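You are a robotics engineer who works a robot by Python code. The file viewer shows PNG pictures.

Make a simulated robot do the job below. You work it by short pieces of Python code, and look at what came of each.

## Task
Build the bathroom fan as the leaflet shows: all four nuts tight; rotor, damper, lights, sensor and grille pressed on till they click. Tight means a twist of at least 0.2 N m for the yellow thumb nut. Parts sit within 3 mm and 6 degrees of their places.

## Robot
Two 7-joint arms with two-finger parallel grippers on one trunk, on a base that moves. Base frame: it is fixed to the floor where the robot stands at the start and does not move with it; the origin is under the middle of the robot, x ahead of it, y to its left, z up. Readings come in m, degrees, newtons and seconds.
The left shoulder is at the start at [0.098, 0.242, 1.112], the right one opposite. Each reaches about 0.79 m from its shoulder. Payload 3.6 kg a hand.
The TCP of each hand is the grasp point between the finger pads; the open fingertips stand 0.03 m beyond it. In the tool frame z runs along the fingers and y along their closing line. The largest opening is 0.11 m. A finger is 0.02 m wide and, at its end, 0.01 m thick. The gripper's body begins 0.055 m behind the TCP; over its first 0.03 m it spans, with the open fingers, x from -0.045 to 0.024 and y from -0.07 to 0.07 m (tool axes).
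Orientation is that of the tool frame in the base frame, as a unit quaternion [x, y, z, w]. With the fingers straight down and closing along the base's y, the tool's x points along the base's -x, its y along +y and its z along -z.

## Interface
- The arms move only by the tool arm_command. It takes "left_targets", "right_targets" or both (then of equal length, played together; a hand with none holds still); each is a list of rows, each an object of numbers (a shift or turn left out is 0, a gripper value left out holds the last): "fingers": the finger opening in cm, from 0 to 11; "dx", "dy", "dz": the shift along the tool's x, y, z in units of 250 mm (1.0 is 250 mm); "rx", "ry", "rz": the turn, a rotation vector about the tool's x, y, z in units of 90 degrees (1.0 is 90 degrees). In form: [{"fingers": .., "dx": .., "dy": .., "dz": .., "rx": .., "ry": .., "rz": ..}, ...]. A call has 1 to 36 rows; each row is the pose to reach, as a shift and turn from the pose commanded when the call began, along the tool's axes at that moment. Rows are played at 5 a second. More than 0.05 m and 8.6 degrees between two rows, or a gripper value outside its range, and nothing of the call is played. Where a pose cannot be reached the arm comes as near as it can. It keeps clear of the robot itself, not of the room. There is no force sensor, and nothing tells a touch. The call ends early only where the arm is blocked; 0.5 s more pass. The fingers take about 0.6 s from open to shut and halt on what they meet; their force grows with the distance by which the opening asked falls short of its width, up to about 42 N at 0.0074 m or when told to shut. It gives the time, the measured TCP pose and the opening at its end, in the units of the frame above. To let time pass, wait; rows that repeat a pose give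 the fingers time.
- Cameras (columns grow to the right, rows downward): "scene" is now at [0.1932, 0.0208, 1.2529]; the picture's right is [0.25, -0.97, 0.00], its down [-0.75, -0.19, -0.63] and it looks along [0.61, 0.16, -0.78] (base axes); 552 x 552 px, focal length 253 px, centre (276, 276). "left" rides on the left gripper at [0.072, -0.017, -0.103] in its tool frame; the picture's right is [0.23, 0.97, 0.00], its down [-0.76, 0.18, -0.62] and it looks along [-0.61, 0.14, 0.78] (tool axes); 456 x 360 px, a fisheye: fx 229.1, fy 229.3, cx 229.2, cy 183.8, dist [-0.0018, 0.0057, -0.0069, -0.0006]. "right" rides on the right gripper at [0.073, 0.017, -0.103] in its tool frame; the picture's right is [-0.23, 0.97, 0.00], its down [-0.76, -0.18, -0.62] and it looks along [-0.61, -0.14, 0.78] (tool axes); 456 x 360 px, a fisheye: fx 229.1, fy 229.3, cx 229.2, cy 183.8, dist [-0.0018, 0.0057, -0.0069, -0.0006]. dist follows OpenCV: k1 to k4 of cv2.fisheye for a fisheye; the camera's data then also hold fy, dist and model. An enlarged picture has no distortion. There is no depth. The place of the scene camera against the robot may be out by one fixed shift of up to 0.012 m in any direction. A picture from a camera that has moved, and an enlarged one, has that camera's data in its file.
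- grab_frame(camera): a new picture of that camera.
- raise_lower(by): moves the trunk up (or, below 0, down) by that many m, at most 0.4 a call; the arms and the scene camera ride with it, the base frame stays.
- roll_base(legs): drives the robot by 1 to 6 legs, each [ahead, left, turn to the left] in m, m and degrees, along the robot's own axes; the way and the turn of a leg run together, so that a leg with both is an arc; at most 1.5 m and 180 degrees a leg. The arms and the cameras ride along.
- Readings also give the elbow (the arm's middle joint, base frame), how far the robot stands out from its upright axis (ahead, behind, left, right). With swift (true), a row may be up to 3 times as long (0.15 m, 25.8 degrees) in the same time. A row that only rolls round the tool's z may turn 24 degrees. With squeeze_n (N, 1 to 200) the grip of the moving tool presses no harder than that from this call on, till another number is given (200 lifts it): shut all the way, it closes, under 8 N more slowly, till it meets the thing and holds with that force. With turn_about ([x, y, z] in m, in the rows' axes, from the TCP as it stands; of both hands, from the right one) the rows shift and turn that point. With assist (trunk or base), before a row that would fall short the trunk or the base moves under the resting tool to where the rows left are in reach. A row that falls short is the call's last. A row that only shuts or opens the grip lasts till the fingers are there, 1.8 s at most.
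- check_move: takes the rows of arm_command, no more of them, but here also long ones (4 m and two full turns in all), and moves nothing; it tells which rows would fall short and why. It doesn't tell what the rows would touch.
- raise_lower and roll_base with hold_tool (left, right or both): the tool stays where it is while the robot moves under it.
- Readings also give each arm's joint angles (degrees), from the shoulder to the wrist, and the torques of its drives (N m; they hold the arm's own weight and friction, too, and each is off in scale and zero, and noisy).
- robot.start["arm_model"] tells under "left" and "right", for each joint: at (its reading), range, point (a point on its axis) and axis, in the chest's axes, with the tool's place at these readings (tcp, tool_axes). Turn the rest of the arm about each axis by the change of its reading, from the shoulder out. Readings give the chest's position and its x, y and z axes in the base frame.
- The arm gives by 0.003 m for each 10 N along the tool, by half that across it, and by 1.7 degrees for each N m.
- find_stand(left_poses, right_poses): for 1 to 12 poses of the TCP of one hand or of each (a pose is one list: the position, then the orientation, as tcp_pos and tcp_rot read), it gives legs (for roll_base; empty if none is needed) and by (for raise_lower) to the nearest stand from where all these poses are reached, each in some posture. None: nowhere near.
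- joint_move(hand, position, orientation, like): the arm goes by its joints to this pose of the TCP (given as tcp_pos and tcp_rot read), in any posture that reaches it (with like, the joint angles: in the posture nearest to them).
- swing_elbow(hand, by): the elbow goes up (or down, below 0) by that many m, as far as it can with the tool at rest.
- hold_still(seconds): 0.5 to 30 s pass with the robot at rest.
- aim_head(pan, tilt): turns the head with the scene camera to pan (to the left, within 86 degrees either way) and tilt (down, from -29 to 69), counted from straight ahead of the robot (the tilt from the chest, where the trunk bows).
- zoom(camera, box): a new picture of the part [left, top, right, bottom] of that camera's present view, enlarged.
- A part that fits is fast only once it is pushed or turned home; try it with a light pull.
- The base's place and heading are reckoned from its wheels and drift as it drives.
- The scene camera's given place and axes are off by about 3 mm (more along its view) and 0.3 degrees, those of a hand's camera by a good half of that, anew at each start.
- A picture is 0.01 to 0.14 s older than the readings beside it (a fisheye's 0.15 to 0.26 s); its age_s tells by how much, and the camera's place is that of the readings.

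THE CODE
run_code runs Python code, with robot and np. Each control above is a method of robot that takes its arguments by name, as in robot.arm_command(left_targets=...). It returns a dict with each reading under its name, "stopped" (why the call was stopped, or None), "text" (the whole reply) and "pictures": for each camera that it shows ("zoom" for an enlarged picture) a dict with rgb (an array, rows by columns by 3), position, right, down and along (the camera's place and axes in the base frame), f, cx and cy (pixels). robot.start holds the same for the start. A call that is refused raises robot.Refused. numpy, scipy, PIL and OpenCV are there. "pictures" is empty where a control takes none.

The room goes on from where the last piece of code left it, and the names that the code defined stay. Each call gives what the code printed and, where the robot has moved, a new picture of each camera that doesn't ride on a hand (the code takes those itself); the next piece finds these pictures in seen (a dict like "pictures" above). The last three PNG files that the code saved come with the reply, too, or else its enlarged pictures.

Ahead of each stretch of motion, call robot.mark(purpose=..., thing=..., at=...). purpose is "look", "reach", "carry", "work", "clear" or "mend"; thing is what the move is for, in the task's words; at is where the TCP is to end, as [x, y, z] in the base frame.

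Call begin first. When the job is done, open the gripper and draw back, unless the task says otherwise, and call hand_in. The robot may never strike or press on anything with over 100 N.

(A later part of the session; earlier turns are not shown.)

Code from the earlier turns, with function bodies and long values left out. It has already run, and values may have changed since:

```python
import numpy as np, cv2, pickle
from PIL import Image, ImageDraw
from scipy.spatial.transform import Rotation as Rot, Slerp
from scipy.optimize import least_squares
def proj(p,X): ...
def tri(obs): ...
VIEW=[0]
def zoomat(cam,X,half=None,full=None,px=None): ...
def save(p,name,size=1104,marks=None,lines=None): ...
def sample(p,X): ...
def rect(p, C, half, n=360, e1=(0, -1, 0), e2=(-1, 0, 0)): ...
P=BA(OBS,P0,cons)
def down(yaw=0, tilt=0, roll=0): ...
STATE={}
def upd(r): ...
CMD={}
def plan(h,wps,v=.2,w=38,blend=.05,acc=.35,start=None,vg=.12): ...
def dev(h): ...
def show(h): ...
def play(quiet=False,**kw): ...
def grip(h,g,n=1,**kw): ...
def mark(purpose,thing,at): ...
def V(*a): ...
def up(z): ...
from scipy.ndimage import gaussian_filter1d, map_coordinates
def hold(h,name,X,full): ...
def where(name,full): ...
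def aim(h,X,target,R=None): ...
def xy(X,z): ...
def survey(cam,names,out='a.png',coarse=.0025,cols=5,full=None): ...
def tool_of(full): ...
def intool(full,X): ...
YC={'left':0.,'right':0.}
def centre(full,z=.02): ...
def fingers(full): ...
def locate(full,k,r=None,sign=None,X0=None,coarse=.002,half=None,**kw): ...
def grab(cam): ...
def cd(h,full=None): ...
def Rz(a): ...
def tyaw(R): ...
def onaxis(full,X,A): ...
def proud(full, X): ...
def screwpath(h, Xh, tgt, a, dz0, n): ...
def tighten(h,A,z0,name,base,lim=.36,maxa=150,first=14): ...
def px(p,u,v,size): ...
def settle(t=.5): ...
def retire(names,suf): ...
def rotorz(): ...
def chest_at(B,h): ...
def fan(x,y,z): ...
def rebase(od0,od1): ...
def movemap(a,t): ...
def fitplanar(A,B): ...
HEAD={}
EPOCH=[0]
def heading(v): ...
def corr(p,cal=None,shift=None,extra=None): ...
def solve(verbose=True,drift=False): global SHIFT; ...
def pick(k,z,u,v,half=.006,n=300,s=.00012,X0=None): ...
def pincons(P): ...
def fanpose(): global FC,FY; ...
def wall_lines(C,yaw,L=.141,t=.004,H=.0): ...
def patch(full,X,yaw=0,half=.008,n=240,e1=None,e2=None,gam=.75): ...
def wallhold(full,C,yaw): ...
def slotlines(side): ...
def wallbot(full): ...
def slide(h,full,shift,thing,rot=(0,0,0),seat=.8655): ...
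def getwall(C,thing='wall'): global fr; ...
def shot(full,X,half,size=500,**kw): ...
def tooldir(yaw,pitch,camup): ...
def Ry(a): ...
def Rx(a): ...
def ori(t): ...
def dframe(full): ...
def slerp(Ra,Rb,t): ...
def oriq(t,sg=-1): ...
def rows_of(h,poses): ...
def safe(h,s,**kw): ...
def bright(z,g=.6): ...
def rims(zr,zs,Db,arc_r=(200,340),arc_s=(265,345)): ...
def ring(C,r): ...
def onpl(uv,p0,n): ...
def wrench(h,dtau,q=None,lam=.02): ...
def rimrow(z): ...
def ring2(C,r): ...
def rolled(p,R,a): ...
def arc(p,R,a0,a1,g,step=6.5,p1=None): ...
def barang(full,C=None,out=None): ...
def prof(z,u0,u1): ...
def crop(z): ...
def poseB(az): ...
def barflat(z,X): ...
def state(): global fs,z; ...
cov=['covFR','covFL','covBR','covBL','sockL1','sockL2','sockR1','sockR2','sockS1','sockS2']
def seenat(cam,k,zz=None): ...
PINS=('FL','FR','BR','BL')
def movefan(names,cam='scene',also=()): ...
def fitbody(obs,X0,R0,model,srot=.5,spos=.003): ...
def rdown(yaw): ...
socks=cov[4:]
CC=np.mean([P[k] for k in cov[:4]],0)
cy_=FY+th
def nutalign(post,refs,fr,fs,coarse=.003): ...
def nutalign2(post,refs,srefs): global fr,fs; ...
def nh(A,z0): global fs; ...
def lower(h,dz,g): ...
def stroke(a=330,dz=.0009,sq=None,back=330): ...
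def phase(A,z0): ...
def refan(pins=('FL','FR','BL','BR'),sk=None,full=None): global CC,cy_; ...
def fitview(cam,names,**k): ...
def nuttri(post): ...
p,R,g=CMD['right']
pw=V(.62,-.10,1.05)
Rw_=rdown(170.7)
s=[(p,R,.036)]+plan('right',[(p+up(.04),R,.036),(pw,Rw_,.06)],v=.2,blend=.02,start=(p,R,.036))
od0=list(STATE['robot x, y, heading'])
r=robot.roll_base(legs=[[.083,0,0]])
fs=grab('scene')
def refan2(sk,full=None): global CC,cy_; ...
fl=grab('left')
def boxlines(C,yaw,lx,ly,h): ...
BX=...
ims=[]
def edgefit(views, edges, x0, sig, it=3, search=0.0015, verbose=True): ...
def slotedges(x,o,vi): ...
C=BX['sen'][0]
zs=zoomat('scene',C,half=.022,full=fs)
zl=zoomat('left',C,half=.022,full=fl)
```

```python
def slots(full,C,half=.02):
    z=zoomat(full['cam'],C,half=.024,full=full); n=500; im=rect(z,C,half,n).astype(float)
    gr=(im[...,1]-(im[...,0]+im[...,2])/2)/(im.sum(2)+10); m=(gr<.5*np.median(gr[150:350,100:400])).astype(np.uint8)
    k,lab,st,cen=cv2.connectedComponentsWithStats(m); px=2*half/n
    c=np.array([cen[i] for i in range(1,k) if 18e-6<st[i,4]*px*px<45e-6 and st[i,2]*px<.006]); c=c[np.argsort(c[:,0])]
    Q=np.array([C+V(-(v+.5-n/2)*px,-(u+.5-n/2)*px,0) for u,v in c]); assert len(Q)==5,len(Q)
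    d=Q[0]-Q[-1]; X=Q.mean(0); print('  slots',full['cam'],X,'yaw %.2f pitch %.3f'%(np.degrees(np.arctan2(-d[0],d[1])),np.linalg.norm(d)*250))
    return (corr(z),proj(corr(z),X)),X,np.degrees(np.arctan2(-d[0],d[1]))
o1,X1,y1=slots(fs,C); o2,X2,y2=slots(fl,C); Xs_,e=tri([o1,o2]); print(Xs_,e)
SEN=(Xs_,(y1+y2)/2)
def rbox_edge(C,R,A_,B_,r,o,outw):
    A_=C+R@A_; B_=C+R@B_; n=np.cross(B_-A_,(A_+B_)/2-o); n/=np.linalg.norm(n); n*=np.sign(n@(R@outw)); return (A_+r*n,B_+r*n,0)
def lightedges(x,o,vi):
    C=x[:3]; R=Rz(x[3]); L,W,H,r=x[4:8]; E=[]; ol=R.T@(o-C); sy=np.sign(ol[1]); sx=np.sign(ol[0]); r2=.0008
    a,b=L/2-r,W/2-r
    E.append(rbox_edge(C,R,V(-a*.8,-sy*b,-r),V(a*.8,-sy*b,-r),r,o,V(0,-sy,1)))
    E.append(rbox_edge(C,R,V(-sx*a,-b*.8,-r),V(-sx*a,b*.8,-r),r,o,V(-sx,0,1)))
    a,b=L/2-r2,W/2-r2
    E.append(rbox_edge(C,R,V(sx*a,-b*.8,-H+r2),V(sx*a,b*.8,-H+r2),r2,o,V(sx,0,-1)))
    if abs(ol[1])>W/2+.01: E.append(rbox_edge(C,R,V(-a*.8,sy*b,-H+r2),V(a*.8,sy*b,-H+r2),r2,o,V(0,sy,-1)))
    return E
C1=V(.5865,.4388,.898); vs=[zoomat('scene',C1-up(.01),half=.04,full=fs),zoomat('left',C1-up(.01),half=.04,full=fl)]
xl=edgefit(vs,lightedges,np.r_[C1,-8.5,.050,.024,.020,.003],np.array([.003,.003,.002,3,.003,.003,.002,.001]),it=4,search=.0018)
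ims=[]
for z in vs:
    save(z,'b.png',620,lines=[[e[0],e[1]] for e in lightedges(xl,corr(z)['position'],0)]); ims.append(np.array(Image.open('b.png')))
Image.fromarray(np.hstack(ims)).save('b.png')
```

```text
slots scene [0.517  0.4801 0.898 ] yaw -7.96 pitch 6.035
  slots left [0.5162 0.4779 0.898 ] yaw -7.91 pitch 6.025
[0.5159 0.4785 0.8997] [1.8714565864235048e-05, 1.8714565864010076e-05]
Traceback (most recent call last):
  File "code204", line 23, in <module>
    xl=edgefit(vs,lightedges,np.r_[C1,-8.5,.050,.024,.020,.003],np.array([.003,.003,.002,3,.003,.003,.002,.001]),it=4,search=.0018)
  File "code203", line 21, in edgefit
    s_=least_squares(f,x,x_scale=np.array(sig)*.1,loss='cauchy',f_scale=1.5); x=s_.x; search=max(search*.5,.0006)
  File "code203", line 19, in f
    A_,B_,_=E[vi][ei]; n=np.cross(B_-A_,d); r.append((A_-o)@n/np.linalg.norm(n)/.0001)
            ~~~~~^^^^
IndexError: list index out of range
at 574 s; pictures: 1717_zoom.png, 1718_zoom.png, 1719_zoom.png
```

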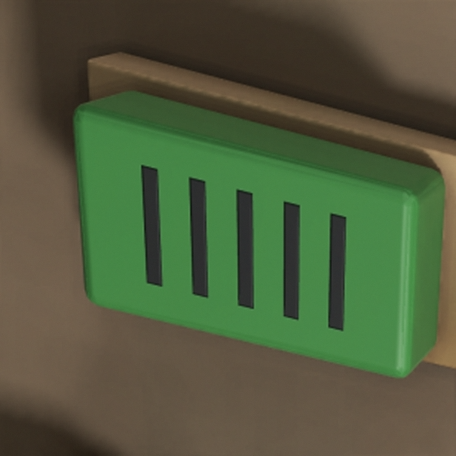

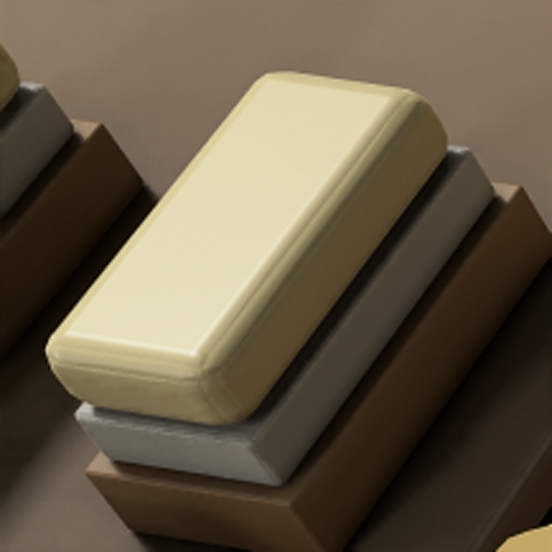

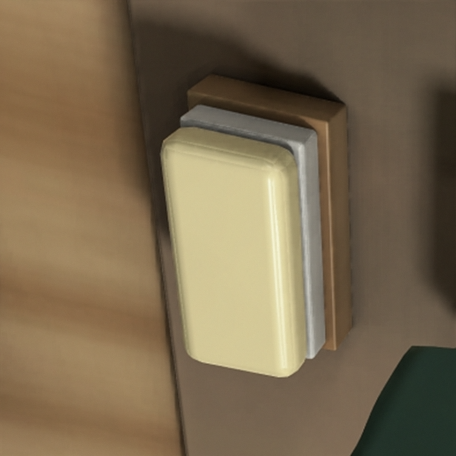

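```python
_ls=least_squares
def edgefit(views,edges,x0,sig,it=3,search=.0015,verbose=True):
    x=np.array(x0,float); x0=x.copy(); sig=np.array(sig,float); os_=[corr(z)['position'] for z in views]
    for k in range(it):
        data=[]
        for vi,z in enumerate(views):
            o=os_[vi]
            for ei,(A_,B_,sg) in enumerate(edges(x,o,vi)):
                n=np.cross(B_-A_,(A_+B_)/2-o); n/=np.linalg.norm(n); s=np.linspace(-search,search,61)
                for a,b in ((0,.33),(.33,.67),(.67,1)):
                    Qd=A_+np.linspace(a,b,10)[:,None]*(B_-A_)
                    im=np.sqrt(sample(z,Qd[:,None,:]+s[None,:,None]*n).astype(float).mean(0)+4)
                    g=gaussian_filter1d(im,max(.00012/(s[1]-s[0]),1),axis=0,order=1); m=np.linalg.norm(g,axis=1)
                    j=int(np.argmax(m[2:-2]))+2; d=Qd.mean(0)+s[j]*n-o; data.append((vi,ei,o,d/np.linalg.norm(d)))
        def res(u):
            xx=x0+u*sig; E=[edges(xx,o,vi) for vi,o in enumerate(os_)]; r=[]
            for vi,ei,o,d in data:
                A_,B_,_=E[vi][ei]; n=np.cross(B_-A_,d); r.append((A_-o)@n/np.linalg.norm(n)/.0001)
            return np.array(r)
        u=(x-x0)/sig; w=np.ones(len(data))*.3
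        for j in range(4):
            u=_ls(lambda u:np.r_[res(u)*w,u],u,bounds=(-4,4)).x; r=res(u); w=1/np.sqrt(1+(r/1.5)**2)
        x=x0+u*sig; search=max(search*.6,.0006)
    if verbose: print('fit',np.round(x*np.where(np.arange(len(x))==3,1,1000),2),'res',np.round(np.abs(r).reshape(-1,3).mean(1)/10,2))
    return x
xl=edgefit(vs,lightedges,np.r_[C1,-8.5,.050,.024,.020,.003],np.array([.002,.002,.0015,2,.002,.002,.0015,.0007]),it=4,search=.0016)
def showfit(vs,edges,x,out='b.png'):
    ims=[]
    for z in vs:
        save(z,out,620,lines=[[e[0],e[1]] for e in edges(x,corr(z)['position'],0)]); ims.append(np.array(Image.open(out)))
    Image.fromarray(np.hstack(ims)).save(out)
showfit(vs,lightedges,xl)
```

```text
fit [586.75 439.06 898.07  -7.91  51.68  26.4   17.86   3.29] res [0.03 0.16 0.01 0.02 0.13 0.11 0.   0.02]
at 574 s; pictures: b.png
```

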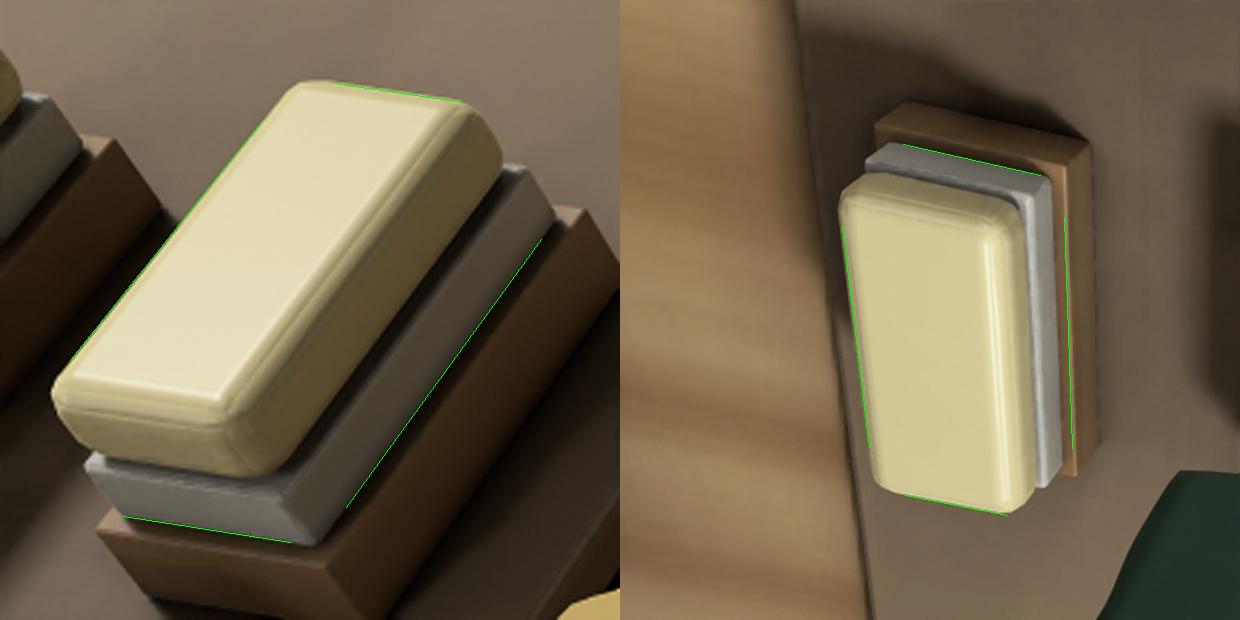

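```python
LCOR=Rot.from_rotvec(np.radians([.23,0,-.15])).as_matrix()
def ldown(yaw,tilt=0): return LCOR@down(yaw,tilt)
offL=V(-.0013,.002,.002)
Rn=ldown(SEN[1]); pg=xy(SEN[0],.9135)-offL-Rn@V(0,YC['left'],0)
mark('reach','sensor',pg)
safe('left',plan('left',[(pg+up(.05),Rn,.058),(pg+up(.022),Rn,.058)],v=.16,blend=.02)); settle()
fl=grab('left'); fs=grab('scene'); cd('left',fl)
o2,X2,y2=slots(fl,SEN[0]); print('sensor-centre',(X2-centre(fl))*1000,'yaw',y2-tyaw(tool_of(fl)[1]))
save(zoomat('left',SEN[0],half=.045,full=fl),'a.png',600,lines=fingers(fl))
```

```text
left t 575.9 tcp [0.5149 0.4785 0.9361] dev mm [-2.3  1.7  2.6] deg [-0.34  0.01  0.17] gap 0.0584 
    q [119.5, 42.3, -110.0, 101.6, 129.2, -94.9, 56.8] tq [15.5, -0.65, 7.53, -2.9, 0.04, 0.26, -0.14]
  fused tcp [0.5157 0.479  0.9362] dev [-1.52  2.2   2.67] [-0.38 -0.12  0.15]
  slots left [0.5166 0.4786 0.8997] yaw -7.98 pitch 6.007
sensor-centre [  0.8967  -0.0531 -16.4647] yaw -0.0446532712778005
at 576 s; pictures: scene, a.png
```

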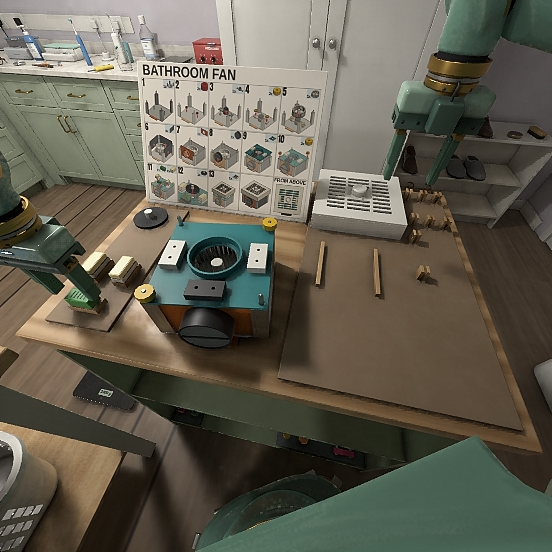

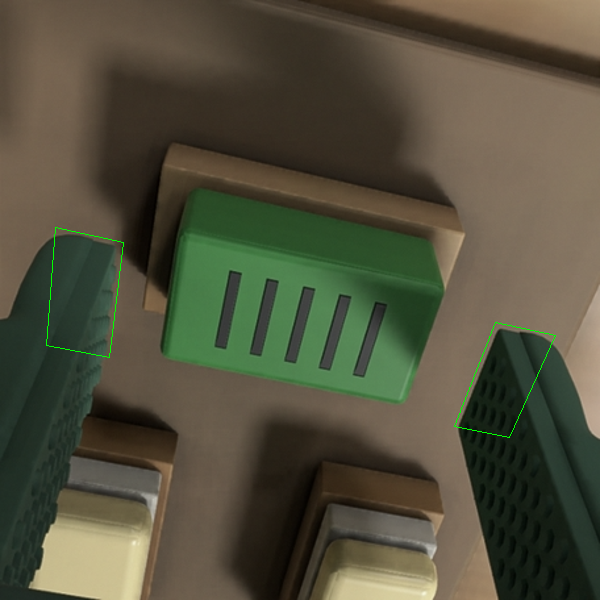

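```python
p,R,g=CMD['left']; R=Rot.from_rotvec(np.radians([.3,.1,0])).as_matrix()@R; pg=p+V(.0008,0,-.0225)
mark('reach','sensor',pg)
play(left=[(pg+up(a),R,.058) for a in (.018,.009,.002,0)],quiet=True)
grip('left',0.,squeeze_n=200); settle()
fl=grab('left'); cd('left',fl); o2,X2,y2=slots(fl,SEN[0]); print('in tool',intool(fl,X2)*1000,'yaw',y2-tyaw(tool_of(fl)[1]))
hold('left','top',X2,fl); hold('left','topy',X2+Rz(y2)@V(0,.02,0),fl); hold('left','topd',X2-up(.03),fl); fl_g=fl
SK=(P['sockS1']+P['sockS2'])/2
p,R,g=CMD['left']; Rn=Rz(cy_-y2)@R; ph=aim('left',X2,SK+up(.021+.035),Rn)
mark('carry','sensor',ph)
s=[(p+up(a),R,0.) for a in (.002,.007,.014)]+plan('left',[(xy(p,ph[2]-.01),R,0.),(ph+up(.004),Rn,0.),(ph,Rn,0.)],v=.2,blend=.05,start=(p+up(.014),R,0.))
for q in s: print(np.round(q[0],3),end=' ')
safe('left',s); settle()
fl=grab('left'); fs=grab('scene'); cd('left',fl)
save(zoomat('scene',SK+up(.025),half=.045,full=fs),'a.png',800); save(zoomat('left',SK+up(.02),half=.045,full=fl),'b.png',800)
save(zoomat('scene',xy(SEN[0],.878),half=.035,full=fs),'c.png',600)
```

```text
left t 578.9 tcp [0.515  0.4792 0.9134] dev mm [-3.   2.4  2.4] deg [-0.31 -0.23  0.17] gap 0.0427 
    q [116.7, 42.1, -110.3, 101.3, 125.7, -92.9, 56.4] tq [15.26, -0.07, 6.93, -2.22, 0.09, 0.16, -0.02]
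  fused tcp [0.5149 0.4793 0.9141] dev [-3.14  2.52  3.1 ] [-0.21 -0.09  0.16]
  slots left [0.5152 0.4791 0.8997] yaw -7.32 pitch 6.010
in tool [-0.3805 -0.1644 14.3911] yaw 0.6052399350829232
[0.518 0.477 0.913] [0.518 0.477 0.918] [0.518 0.477 0.925] [0.518 0.477 0.932] [0.518 0.477 0.952] [0.518 0.476 0.986] [0.516 0.456 1.018] [0.512 0.418 1.026] [0.509 0.379 1.029] [0.505 0.341 1.031] [0.501 0.302 1.033] [0.498 0.268 1.035] [0.496 0.248 1.037] [0.496 0.244 1.033] left t 582.5 tcp [0.4944 0.2448 1.0361] dev mm [-1.2  1.2  3.3] deg [-0.29 -0.28  0.29] gap 0.0427 
    q [136.4, 11.8, -105.3, 102.8, 148.3, -91.8, 89.1] tq [13.19, 3.17, 6.5, -4.23, 0.01, 0.27, -0.08]
  fused tcp [0.4936 0.2451 1.0362] dev [-2.05  1.51  3.43] [-0.39 -0.18  0.13]
at 583 s; pictures: scene, a.png, b.png, c.png
```

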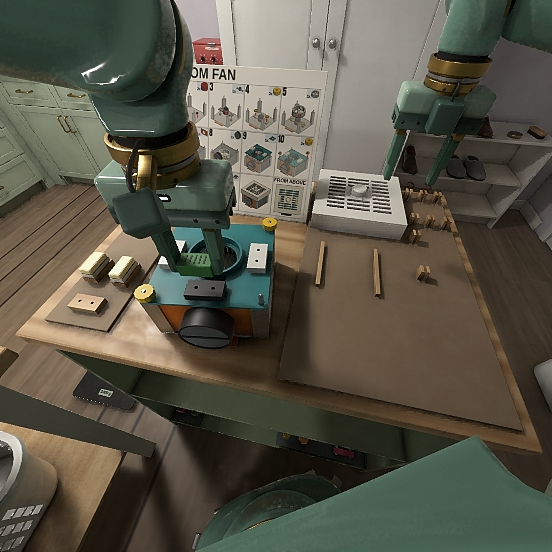

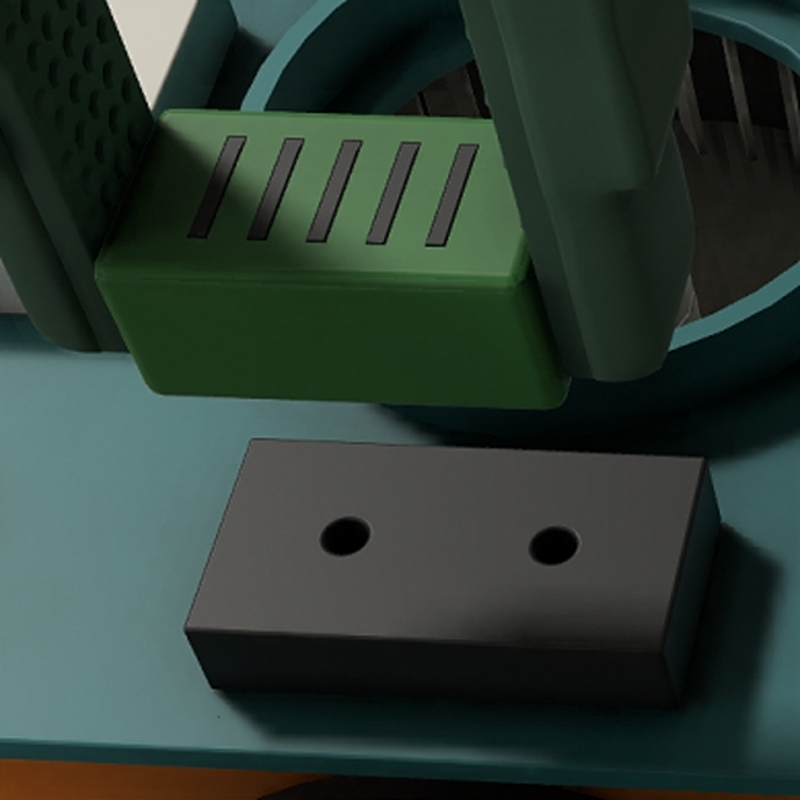

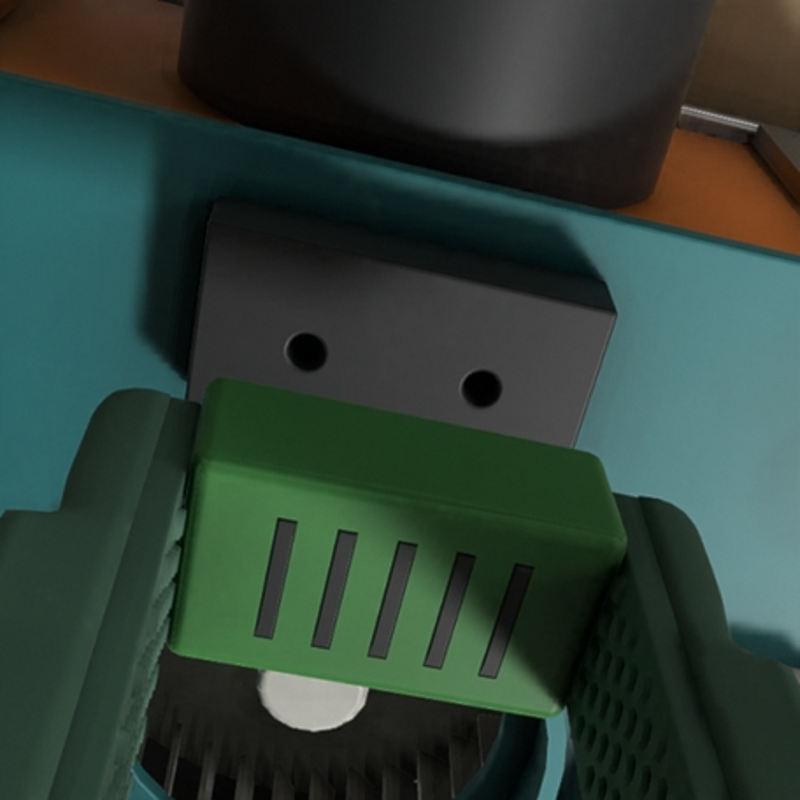

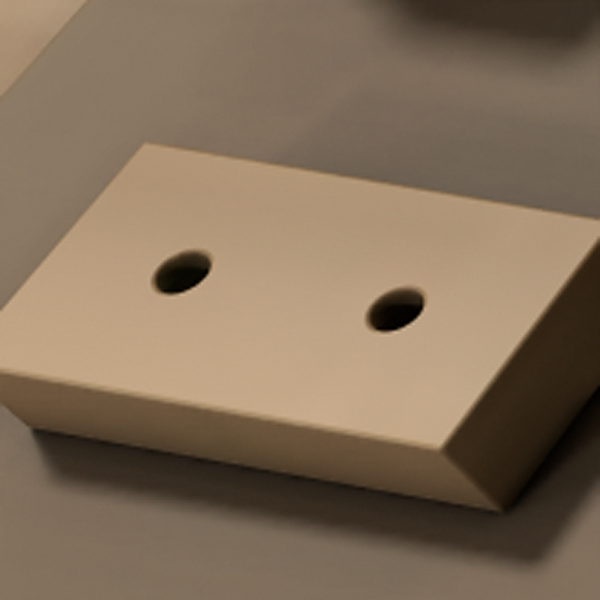

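```python
for sg in (1,-1):
    X0=xy(SEN[0],.879)+Rz(SEN[1])@V(0,sg*.012,0); X,im=locate(fs,'sockS1',X0=X0,coarse=.003)
    o=corr(fs)['position']; 
    for zz in (.878,.879,.880): print('    z',zz,np.round(Rz(-SEN[1])@(o+(X-o)*(zz-o[2])/(X[2]-o[2])-SEN[0])*1000,2))
def senalign():
    survey('scene',['sockS1','sockS2','sockR1','FL'],out=None,full=fs); fitview('scene',['sockS1','sockS2','sockR1','FL'],sr=.03,st=.0003)
    i,l=survey('left',['sockS1','sockS2','FL'],out='c.png',full=fl,coarse=.003); fitview('left',['sockS1','sockS2','FL'])
    Xh=where('top',fl); o1,X1,y1=slots(fs,Xh); o2,X2,y2=slots(fl,Xh); X,e=tri([o1,o2])
    ax=(where('topd',fl)-Xh)/.03; tip=X+ax*.028
    print('top',X,'miss',np.round(np.array(e)*1000,2),'held',np.round((Xh-X)*1000,2),'tilt',np.round(np.degrees(ax[:2]),2),'tip-socket',np.round((tip-SK)*1000,2),'yaw',np.round([y1-cy_,y2-cy_],2))
    return X,ax,(y1+y2)/2
X,ax,yw=senalign(); cd('left',fl)
```

```text
sockS1 [0.5179 0.491  0.879 ] r 2.46 q 0.04 d [0.35 0.65 0.  ]
    z 0.878 [  0.75  13.73 -21.71]
    z 0.879 [  0.26  12.7  -20.71]
    z 0.88 [ -0.24  11.66 -19.71]
   sockS1 [0.5145 0.4672 0.879 ] r 2.45 q 0.03 d [0.3  0.64 0.  ]
    z 0.878 [  0.71 -10.36 -21.71]
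    z 0.879 [  0.21 -11.33 -20.71]
    z 0.88 [ -0.29 -12.3  -19.71]
s sockS1 r2.70 q0.04 [0.04 0.05]
s sockS2 r2.69 q0.03 [0.03 0.07]
s sockR1 r2.53 q0.04 [ 0.01 -0.05]
s FL r2.00 q0.03 [-0.04 -0.08]
view scene [0. 0. 0.] [-0.01 -0.02  0.  ] res [0.05 0.07 0.05 0.07]
l sockS1 r2.64 q0.06 [ 0.29 -0.2 ]
l sockS2 r2.49 q0.07 [ 0.21 -0.38]
l FL r2.00 q0.01 [ 0.31 -0.36]
view left [0.02 0.02 0.04] [-0.2   0.19  0.04] res [0.11 0.08 0.04]
  slots scene [0.4939 0.2455 1.0219] yaw -0.04 pitch 5.957
  slots left [0.4938 0.2452 1.0219] yaw -0.49 pitch 6.005
top [0.4933 0.2451 1.0225] miss [0.03 0.03] held [ 0.38  0.09 -0.68] tilt [ 0.05 -0.17] tip-socket [ 0.77 -0.56 29.03] yaw [ 0.4  -0.05]
  fused tcp [0.4933 0.2454 1.0363] dev [-2.29  1.79  3.45] [-0.37 -0.17  0.17]
at 583 s; pictures: c.png
```

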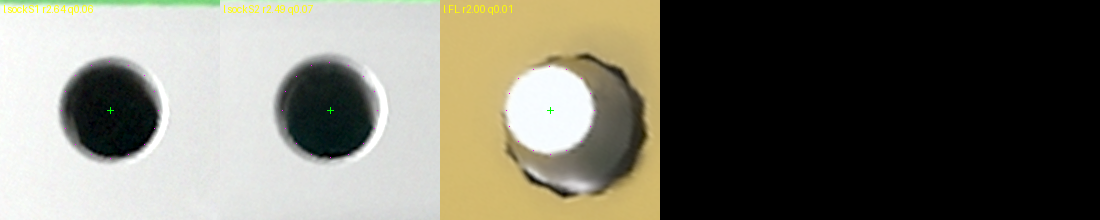

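```python
p,R,g=CMD['left']; R1=Rot.from_rotvec(np.radians([.15,.03,-.05])).as_matrix()@R
p1=aim('left',X+ax*.028,SK+up(.032-.028),R1)
mark('carry','sensor',p1)
play(left=[(p1+up(.019)+(p-p1)*V(.5,.5,0),R1,0.),(p1+up(.009),R1,0.),(p1+up(.002),R1,0.),(p1,R1,0.)],quiet=True); settle()
fl=grab('left'); fs=grab('scene')
def senalign(lref=('FL',)):
    survey('scene',['sockR2','sockR1','FL'],out=None,full=fs); fitview('scene',['sockR2','sockR1','FL'],sr=.03,st=.0003)
    i,l=survey('left',list(lref),out='c.png',full=fl,coarse=.003); fitview('left',list(lref))
    Xh=where('top',fl); o1,X1,y1=slots(fs,Xh); o2,X2,y2=slots(fl,Xh); X,e=tri([o1,o2])
    ax=(where('topd',fl)-Xh)/.03; tip=X+ax*.028
    print('top',X,'miss',np.round(np.array(e)*1000,2),'held',np.round((Xh-X)*1000,2),'tilt',np.round(np.degrees(ax[:2]),2),'tip-socket',np.round((tip-SK)*1000,2),'yaw',np.round([y1-cy_,y2-cy_],2))
    return X,ax,(y1+y2)/2
X,ax,yw=senalign(); cd('left',fl); save(zoomat('scene',SK+up(.015),half=.035,full=fs),'a.png',700)
fr=grab('right'); save(zoomat('right',SK+up(.01),half=.035,full=fr),'b.png',700)
```

```text
s sockR2 r2.47 q0.05 [0.08 0.01]
s sockR1 r2.54 q0.04 [ 0.09 -0.08]
s FL r2.00 q0.03 [ 0.04 -0.11]
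view scene [ 0.  0. -0.] [-0.06  0.03  0.02] res [0.05 0.04 0.03]
l FL r2.00 q0.02 [-0.42 -1.25]
view left [ 0.07 -0.02  0.01] [0.13 0.64 0.47] res [0.02]
  slots scene [0.4937 0.247  0.9972] yaw -0.65 pitch 5.969
  slots left [0.4935 0.2465 0.9972] yaw -0.84 pitch 6.014
top [0.4927 0.2464 0.9985] miss [0.08 0.08] held [ 0.78  0.16 -1.27] tilt [0.14 0.4 ] tip-socket [0.17 0.98 4.99] yaw [-0.21 -0.4 ]
  fused tcp [0.4931 0.2465 1.0116] dev [-1.82  2.53  3.85] [ 0.04 -0.29  0.23]
at 585 s; pictures: scene, c.png, a.png, b.png
```

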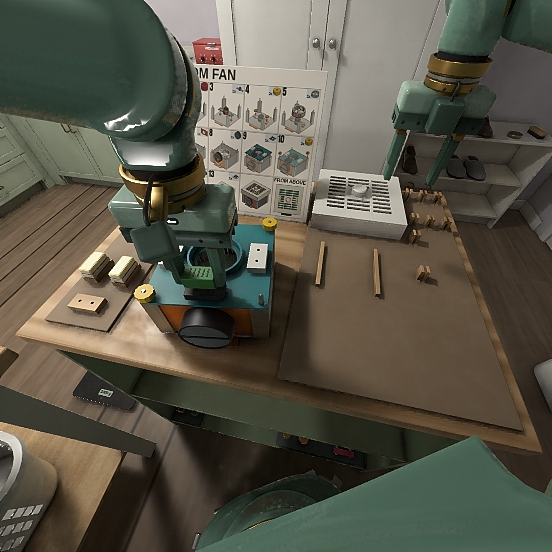

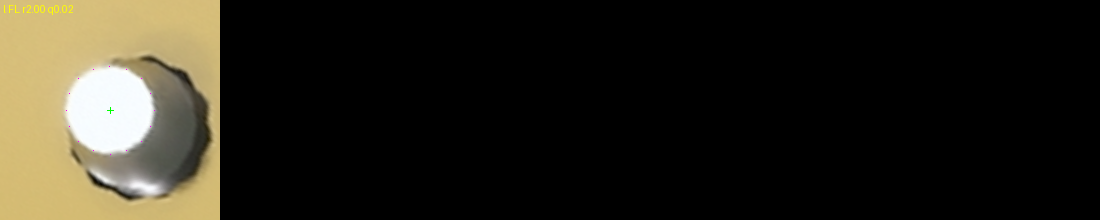

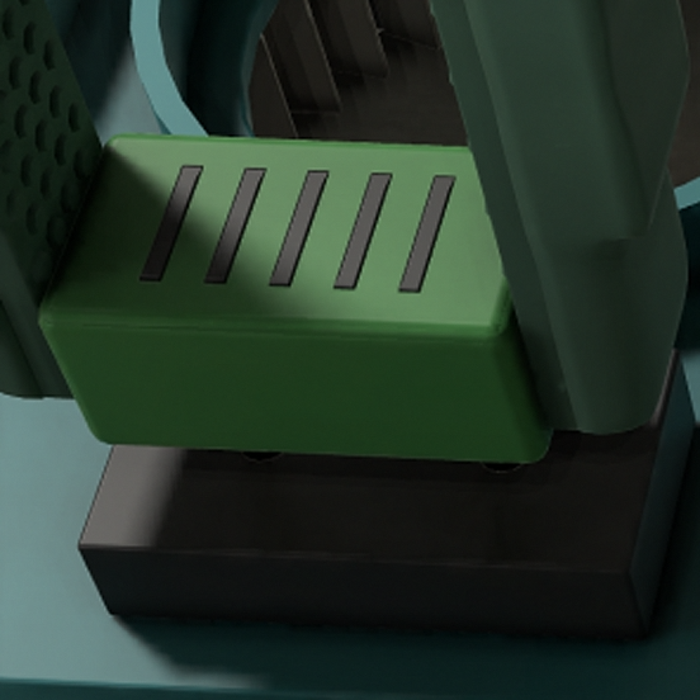

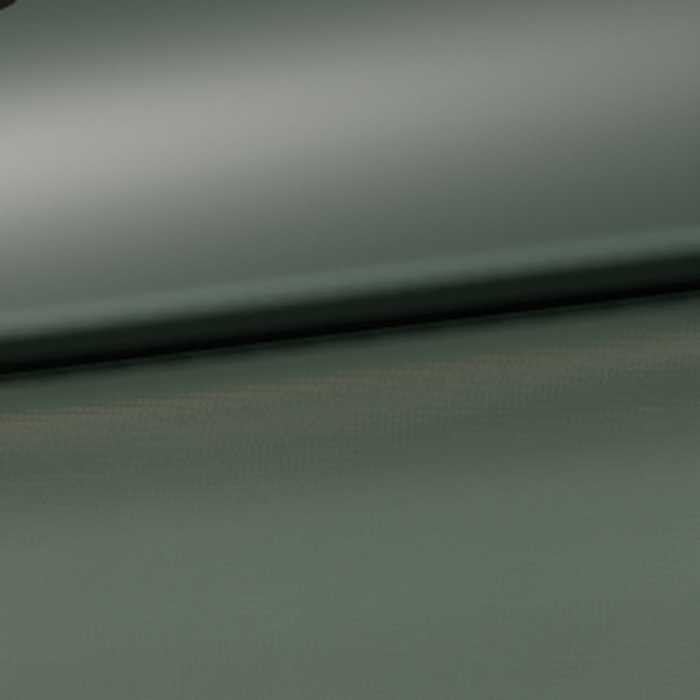

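```python
p,R,g=CMD['left']; R=Rot.from_rotvec(np.radians([-.15,.05,.2])).as_matrix()@R; pc=p+V(-.0002,-.0008,0)
TQ=np.array(STATE['left_joint torques']); dz0=dev('left')[0][2]
mark('work','sensor',pc-up(.013))
play(left=[(pc-up(a),R,0.) for a in (.001,.003,.0055,.008)],quiet=True)
W=wrench('left',np.array(STATE['left_joint torques'])-TQ)[0]; print(dev('left')[0],dz0,W)
if dev('left')[0][2]-dz0<1.6:
    play(left=[(pc-up(a),R,0.) for a in (.0105,.0125)],quiet=True); print(dev('left')[0],wrench('left',np.array(STATE['left_joint torques'])-TQ)[0])
settle(); fl=grab('left'); fs=grab('scene'); X,ax,yw=senalign(); cd('left',fl); save(zoomat('scene',SK+up(.008),half=.035,full=fs),'a.png',700)
```

```text
[-2.8942  2.4787  3.9344] 2.8343556530210368 [-1.2 -0.5 -0.5]
[-2.7942  1.8787  4.0344] [ 0.5 -0.2 -4. ]
s sockR2 r2.51 q0.04 [ 0.14 -0.05]
s sockR1 r2.53 q0.04 [ 0.15 -0.07]
s FL r2.00 q0.03 [ 0.07 -0.06]
view scene [ 0.    0.01 -0.  ] [-0.05  0.05 -0.03] res [0.01 0.02 0.02]
l FL r2.00 q0.01 [ 0.68 -0.21]
view left [0.01 0.03 0.03] [-0.5   0.2  -0.06] res [0.02]
  slots scene [0.4931 0.246  0.9853] yaw -0.93 pitch 5.989
  slots left [0.4929 0.2459 0.9853] yaw -0.95 pitch 6.018
top [0.4926 0.2458 0.986 ] miss [0.02 0.02] held [ 0.29  0.14 -0.65] tilt [0.03 0.36] tip-socket [-0.02  0.36 -7.53] yaw [-0.49 -0.51]
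  fused tcp [0.4925 0.246  0.9997] dev [-2.22  2.73  4.44] [ 0.16 -0.23 -0.03]
at 587 s; pictures: scene, c.png, a.png
```

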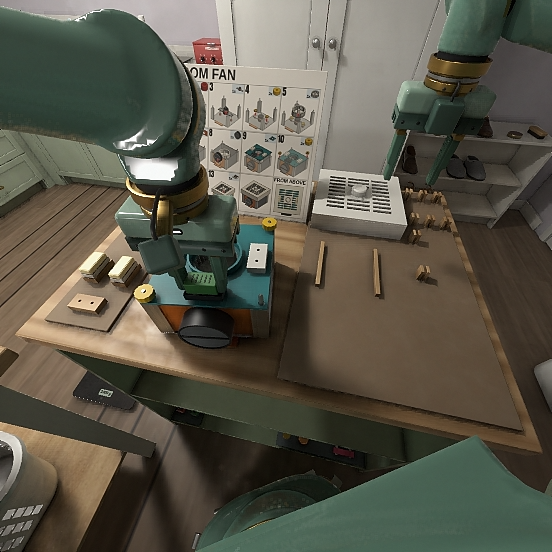

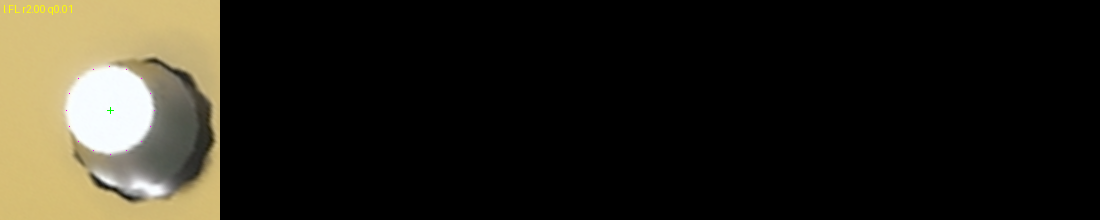

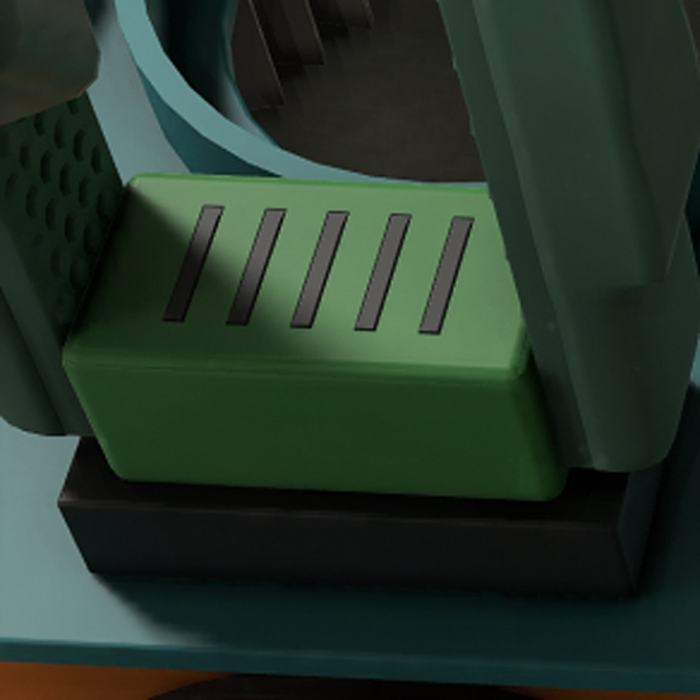

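```python
def Fz(h,T): return wrench(h,np.array(STATE[h+'_joint torques'])-T)[0]
def slotz():
    global fs
    fs=grab('scene'); o1,X1,y1=slots(fs,Xseat); return onaxis(fs,X1,Xseat)[0]
Xseat=X.copy(); z0=slotz(); print(z0)
p,R,g=CMD['left']; pn=p+up(.001)
mark('work','sensor',pn-up(.012))
play(left=[(pn-up(a),R,0.) for a in (.003,.006,.009,.0115,.012)],quiet=True); print('press',Fz('left',TQ),dev('left')[0],(slotz()-z0)*1000)
play(left=[(pn-up(a),R,0.) for a in (.009,.005,.002,.0005,-.0005)],quiet=True); print('eased',Fz('left',TQ),dev('left')[0],(slotz()-z0)*1000)
play(left=[(pn+up(.0016),R,0.)],quiet=True); print('pull',Fz('left',TQ),dev('left')[0],(slotz()-z0)*1000)
```

```text
slots scene [0.4926 0.2458 0.986 ] yaw -0.86 pitch 5.976
0.9859772156905425
  slots scene [0.4926 0.2455 0.986 ] yaw -1.25 pitch 5.995
press [  2.8  -1.9 -28.1] [-1.7942  3.0787 14.9344] -0.10607895225034358
  slots scene [0.4927 0.2456 0.986 ] yaw -1.22 pitch 5.996
eased [-1.5  1.3  5.1] [-1.7942  3.0787  2.4344] 0.05145679796092484
  slots scene [0.4926 0.2456 0.986 ] yaw -1.26 pitch 5.998
pull [4.2 1.3 8. ] [-1.6942  3.0787  1.4344] -0.04585287933001059
at 590 s; pictures: scene, 1784_zoom.png, 1787_zoom.png, 1790_zoom.png
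```

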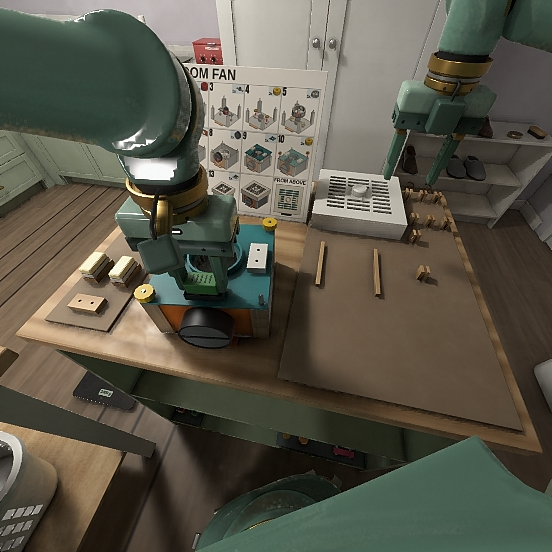

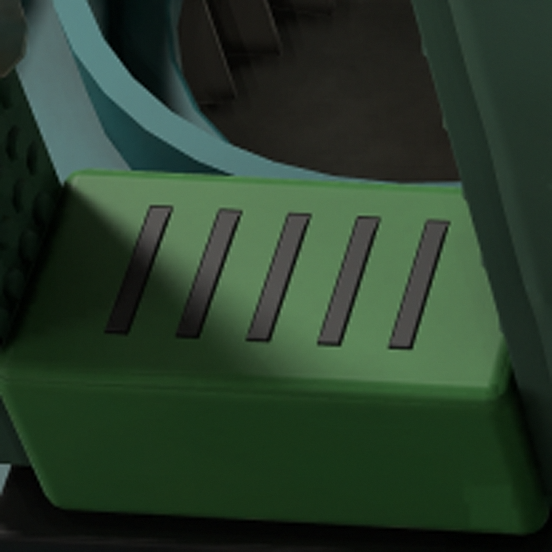

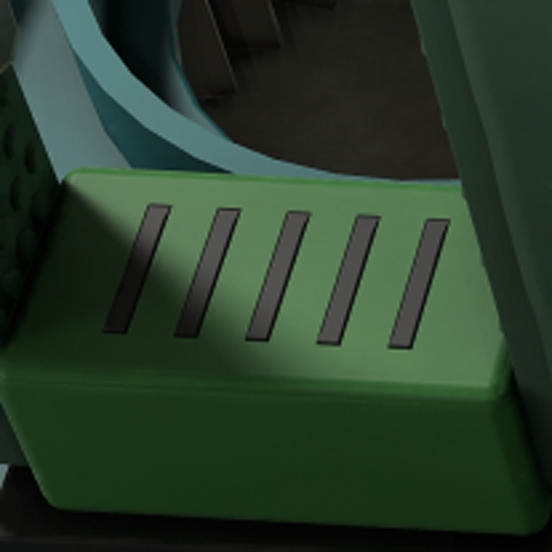

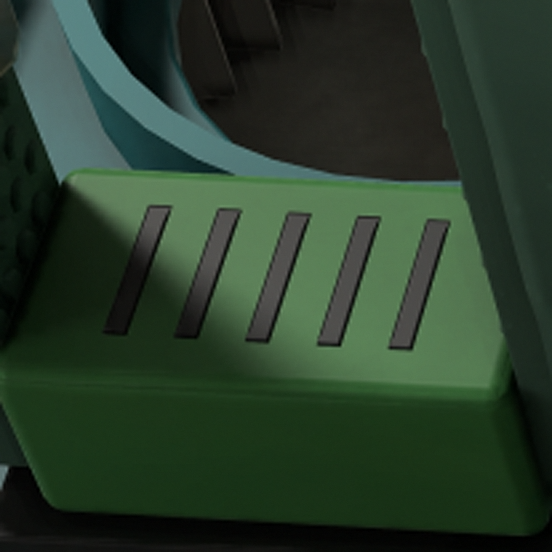

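```python
p,R,g=CMD['left']; p=p-up(.001)
L1=V(.5866,.4385,.898); yl=-7.95
Rn=Rot.from_rotvec(np.radians([.3,.15,0])).as_matrix()@ldown(yl); offL=V(-.0022,.0022,.003)
pg=xy(L1,.9136)-offL-Rn@V(0,YC['left'],0)
mark('reach','lights',pg)
s=[(p,R,.056)]+plan('left',[(p+up(.035),R,.056),(xy(pg,1.02)+V(0,-.01,0),Rn,.04),(pg+up(.021),Rn,.04)],v=.2,blend=.025,start=(p,R,.056))
safe('left',s); settle(); fl=grab('left'); fs=grab('scene'); cd('left',fl)
print('sensor',(slotz()-z0)*1000)
vs=[zoomat('left',L1-up(.01),half=.04,full=fl),zoomat('scene',L1-up(.01),half=.04,full=fs)]
save(vs[0],'a.png',900,lines=fingers(fl)+boxlines(L1,yl,.050,.024,.018)); save(vs[1],'b.png',700,lines=boxlines(L1,yl,.050,.024,.018))
```

```text
left t 592.3 tcp [0.5858 0.4401 0.935 ] dev mm [-3.   3.5  3.4] deg [-0.06  0.05 -0.05] gap 0.0397 
    q [116.0, 27.0, -108.7, 83.1, 132.1, -95.4, 53.6] tq [17.64, -0.17, 7.43, -2.46, 0.06, 0.24, -0.09]
  fused tcp [0.5871 0.4381 0.934 ] dev [-1.71  1.55  2.43] [-0.08 -0.09 -0.01]
  slots scene [0.4926 0.2455 0.986 ] yaw -1.11 pitch 6.002
sensor -0.08309257539773629
at 593 s; pictures: scene, a.png, b.png
```

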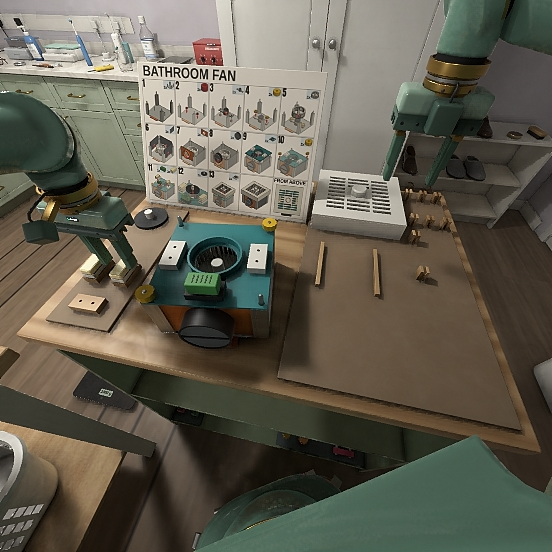

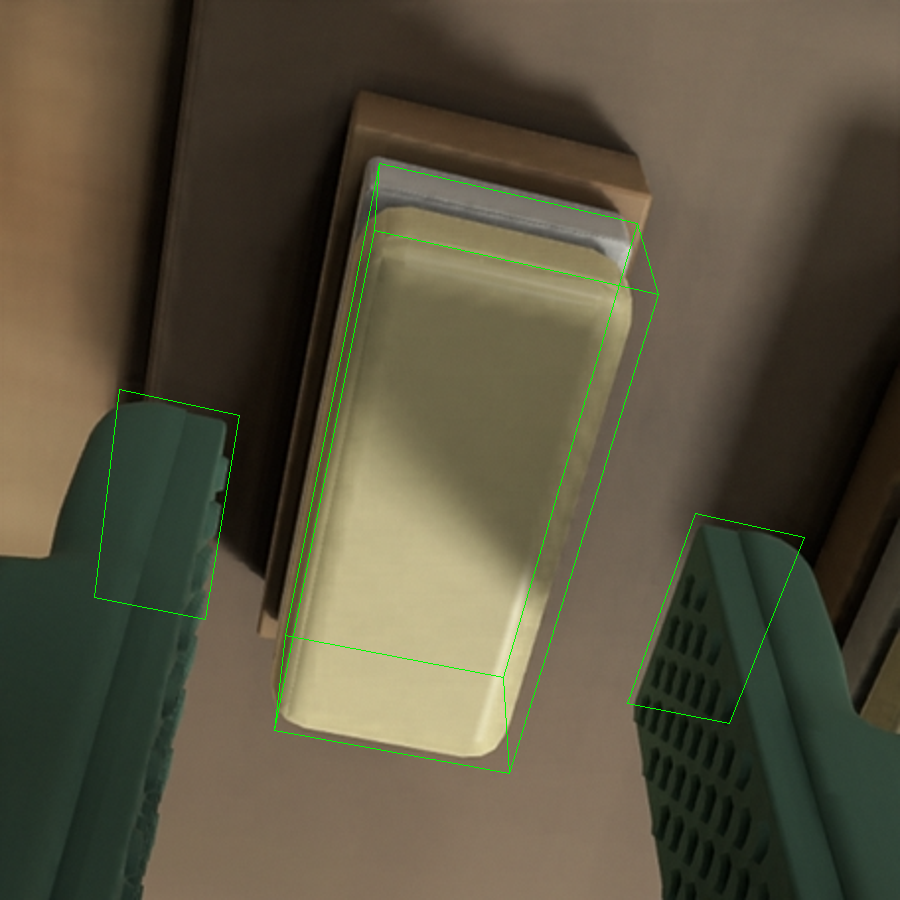

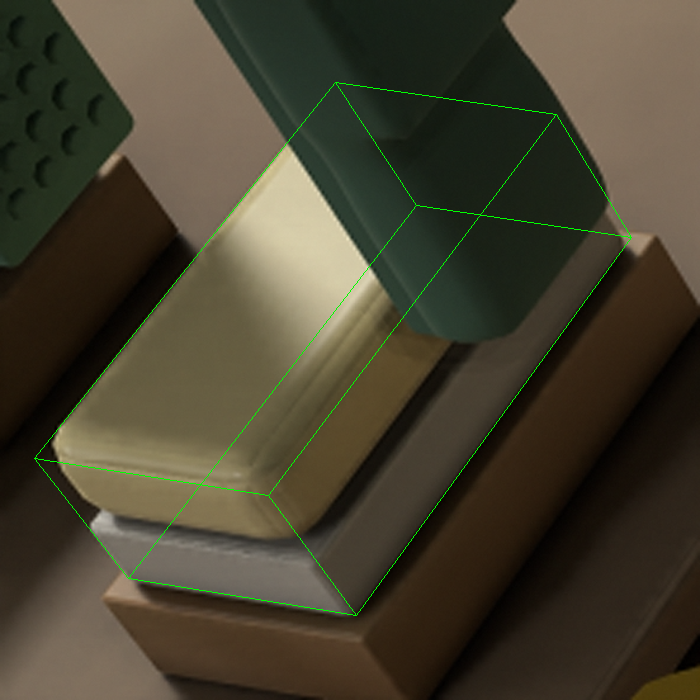

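```python
ZB=.8796
def frontedge(x,o,vi):
    C=x[:3]; R=Rz(x[3]); E=[(C+R@V(-.025,-.009,0),C+R@V(-.025,.009,0),0)]
    return E
def basepts(full,C,yaw,out,half=.03,n=900):
    z=zoomat(full['cam'],C,half=.04,full=full); im=rect(z,C,half,n,Rz(yaw)@V(0,-1,0),Rz(yaw)@V(-1,0,0)).astype(float)
    im=(255*(im/np.percentile(im,99)).clip(0,1)**.6).astype(np.uint8)
    for a in (-.012,0,.012): im[::4,int(n/2+a/half*n/2)]=(0,255,0)
    for a in (-.025,0,.025): im[int(n/2+a/half*n/2),::4]=(0,255,0)
    if out: Image.fromarray(im).save(out)
    return im
im0=basepts(fs,xy(L1,ZB),yl,None)
p,R,g=CMD['left']; pg=p+V(-.0005,-.0007,-.0207)
mark('reach','lights',pg)
play(left=[(pg+up(a),R,.04) for a in (.017,.009,.002,0)],quiet=True)
grip('left',0.,squeeze_n=200); settle()
fl=grab('left'); fs=grab('scene'); cd('left',fl); fl_g=fl
Cg=xy(centre(fl),ZB); yg=tyaw(tool_of(fl)[1]); print(Cg,yg)
im1=basepts(fs,xy(L1,ZB),yl,None); im2=basepts(fl,Cg,yg,None)
Image.fromarray(np.hstack([im0[:,150:750],im1[:,150:750],im2[:,150:750]])).save('a.png')
```

```text
left t 594.6 tcp [0.5853 0.4377 0.9136] dev mm [-3.   1.8  2.7] deg [-0.18 -0.06 -0.05] gap 0.0233 
    q [113.6, 27.0, -108.8, 83.4, 129.3, -93.2, 53.3] tq [16.19, -0.23, 6.89, -2.93, 0.04, 0.09, -0.1]
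  fused tcp [0.5861 0.438  0.9139] dev [-2.29  2.1   2.95] [-0.21 -0.07 -0.08]
[0.586  0.4378 0.8796] -8.177775432173839
at 595 s; pictures: scene, a.png
```

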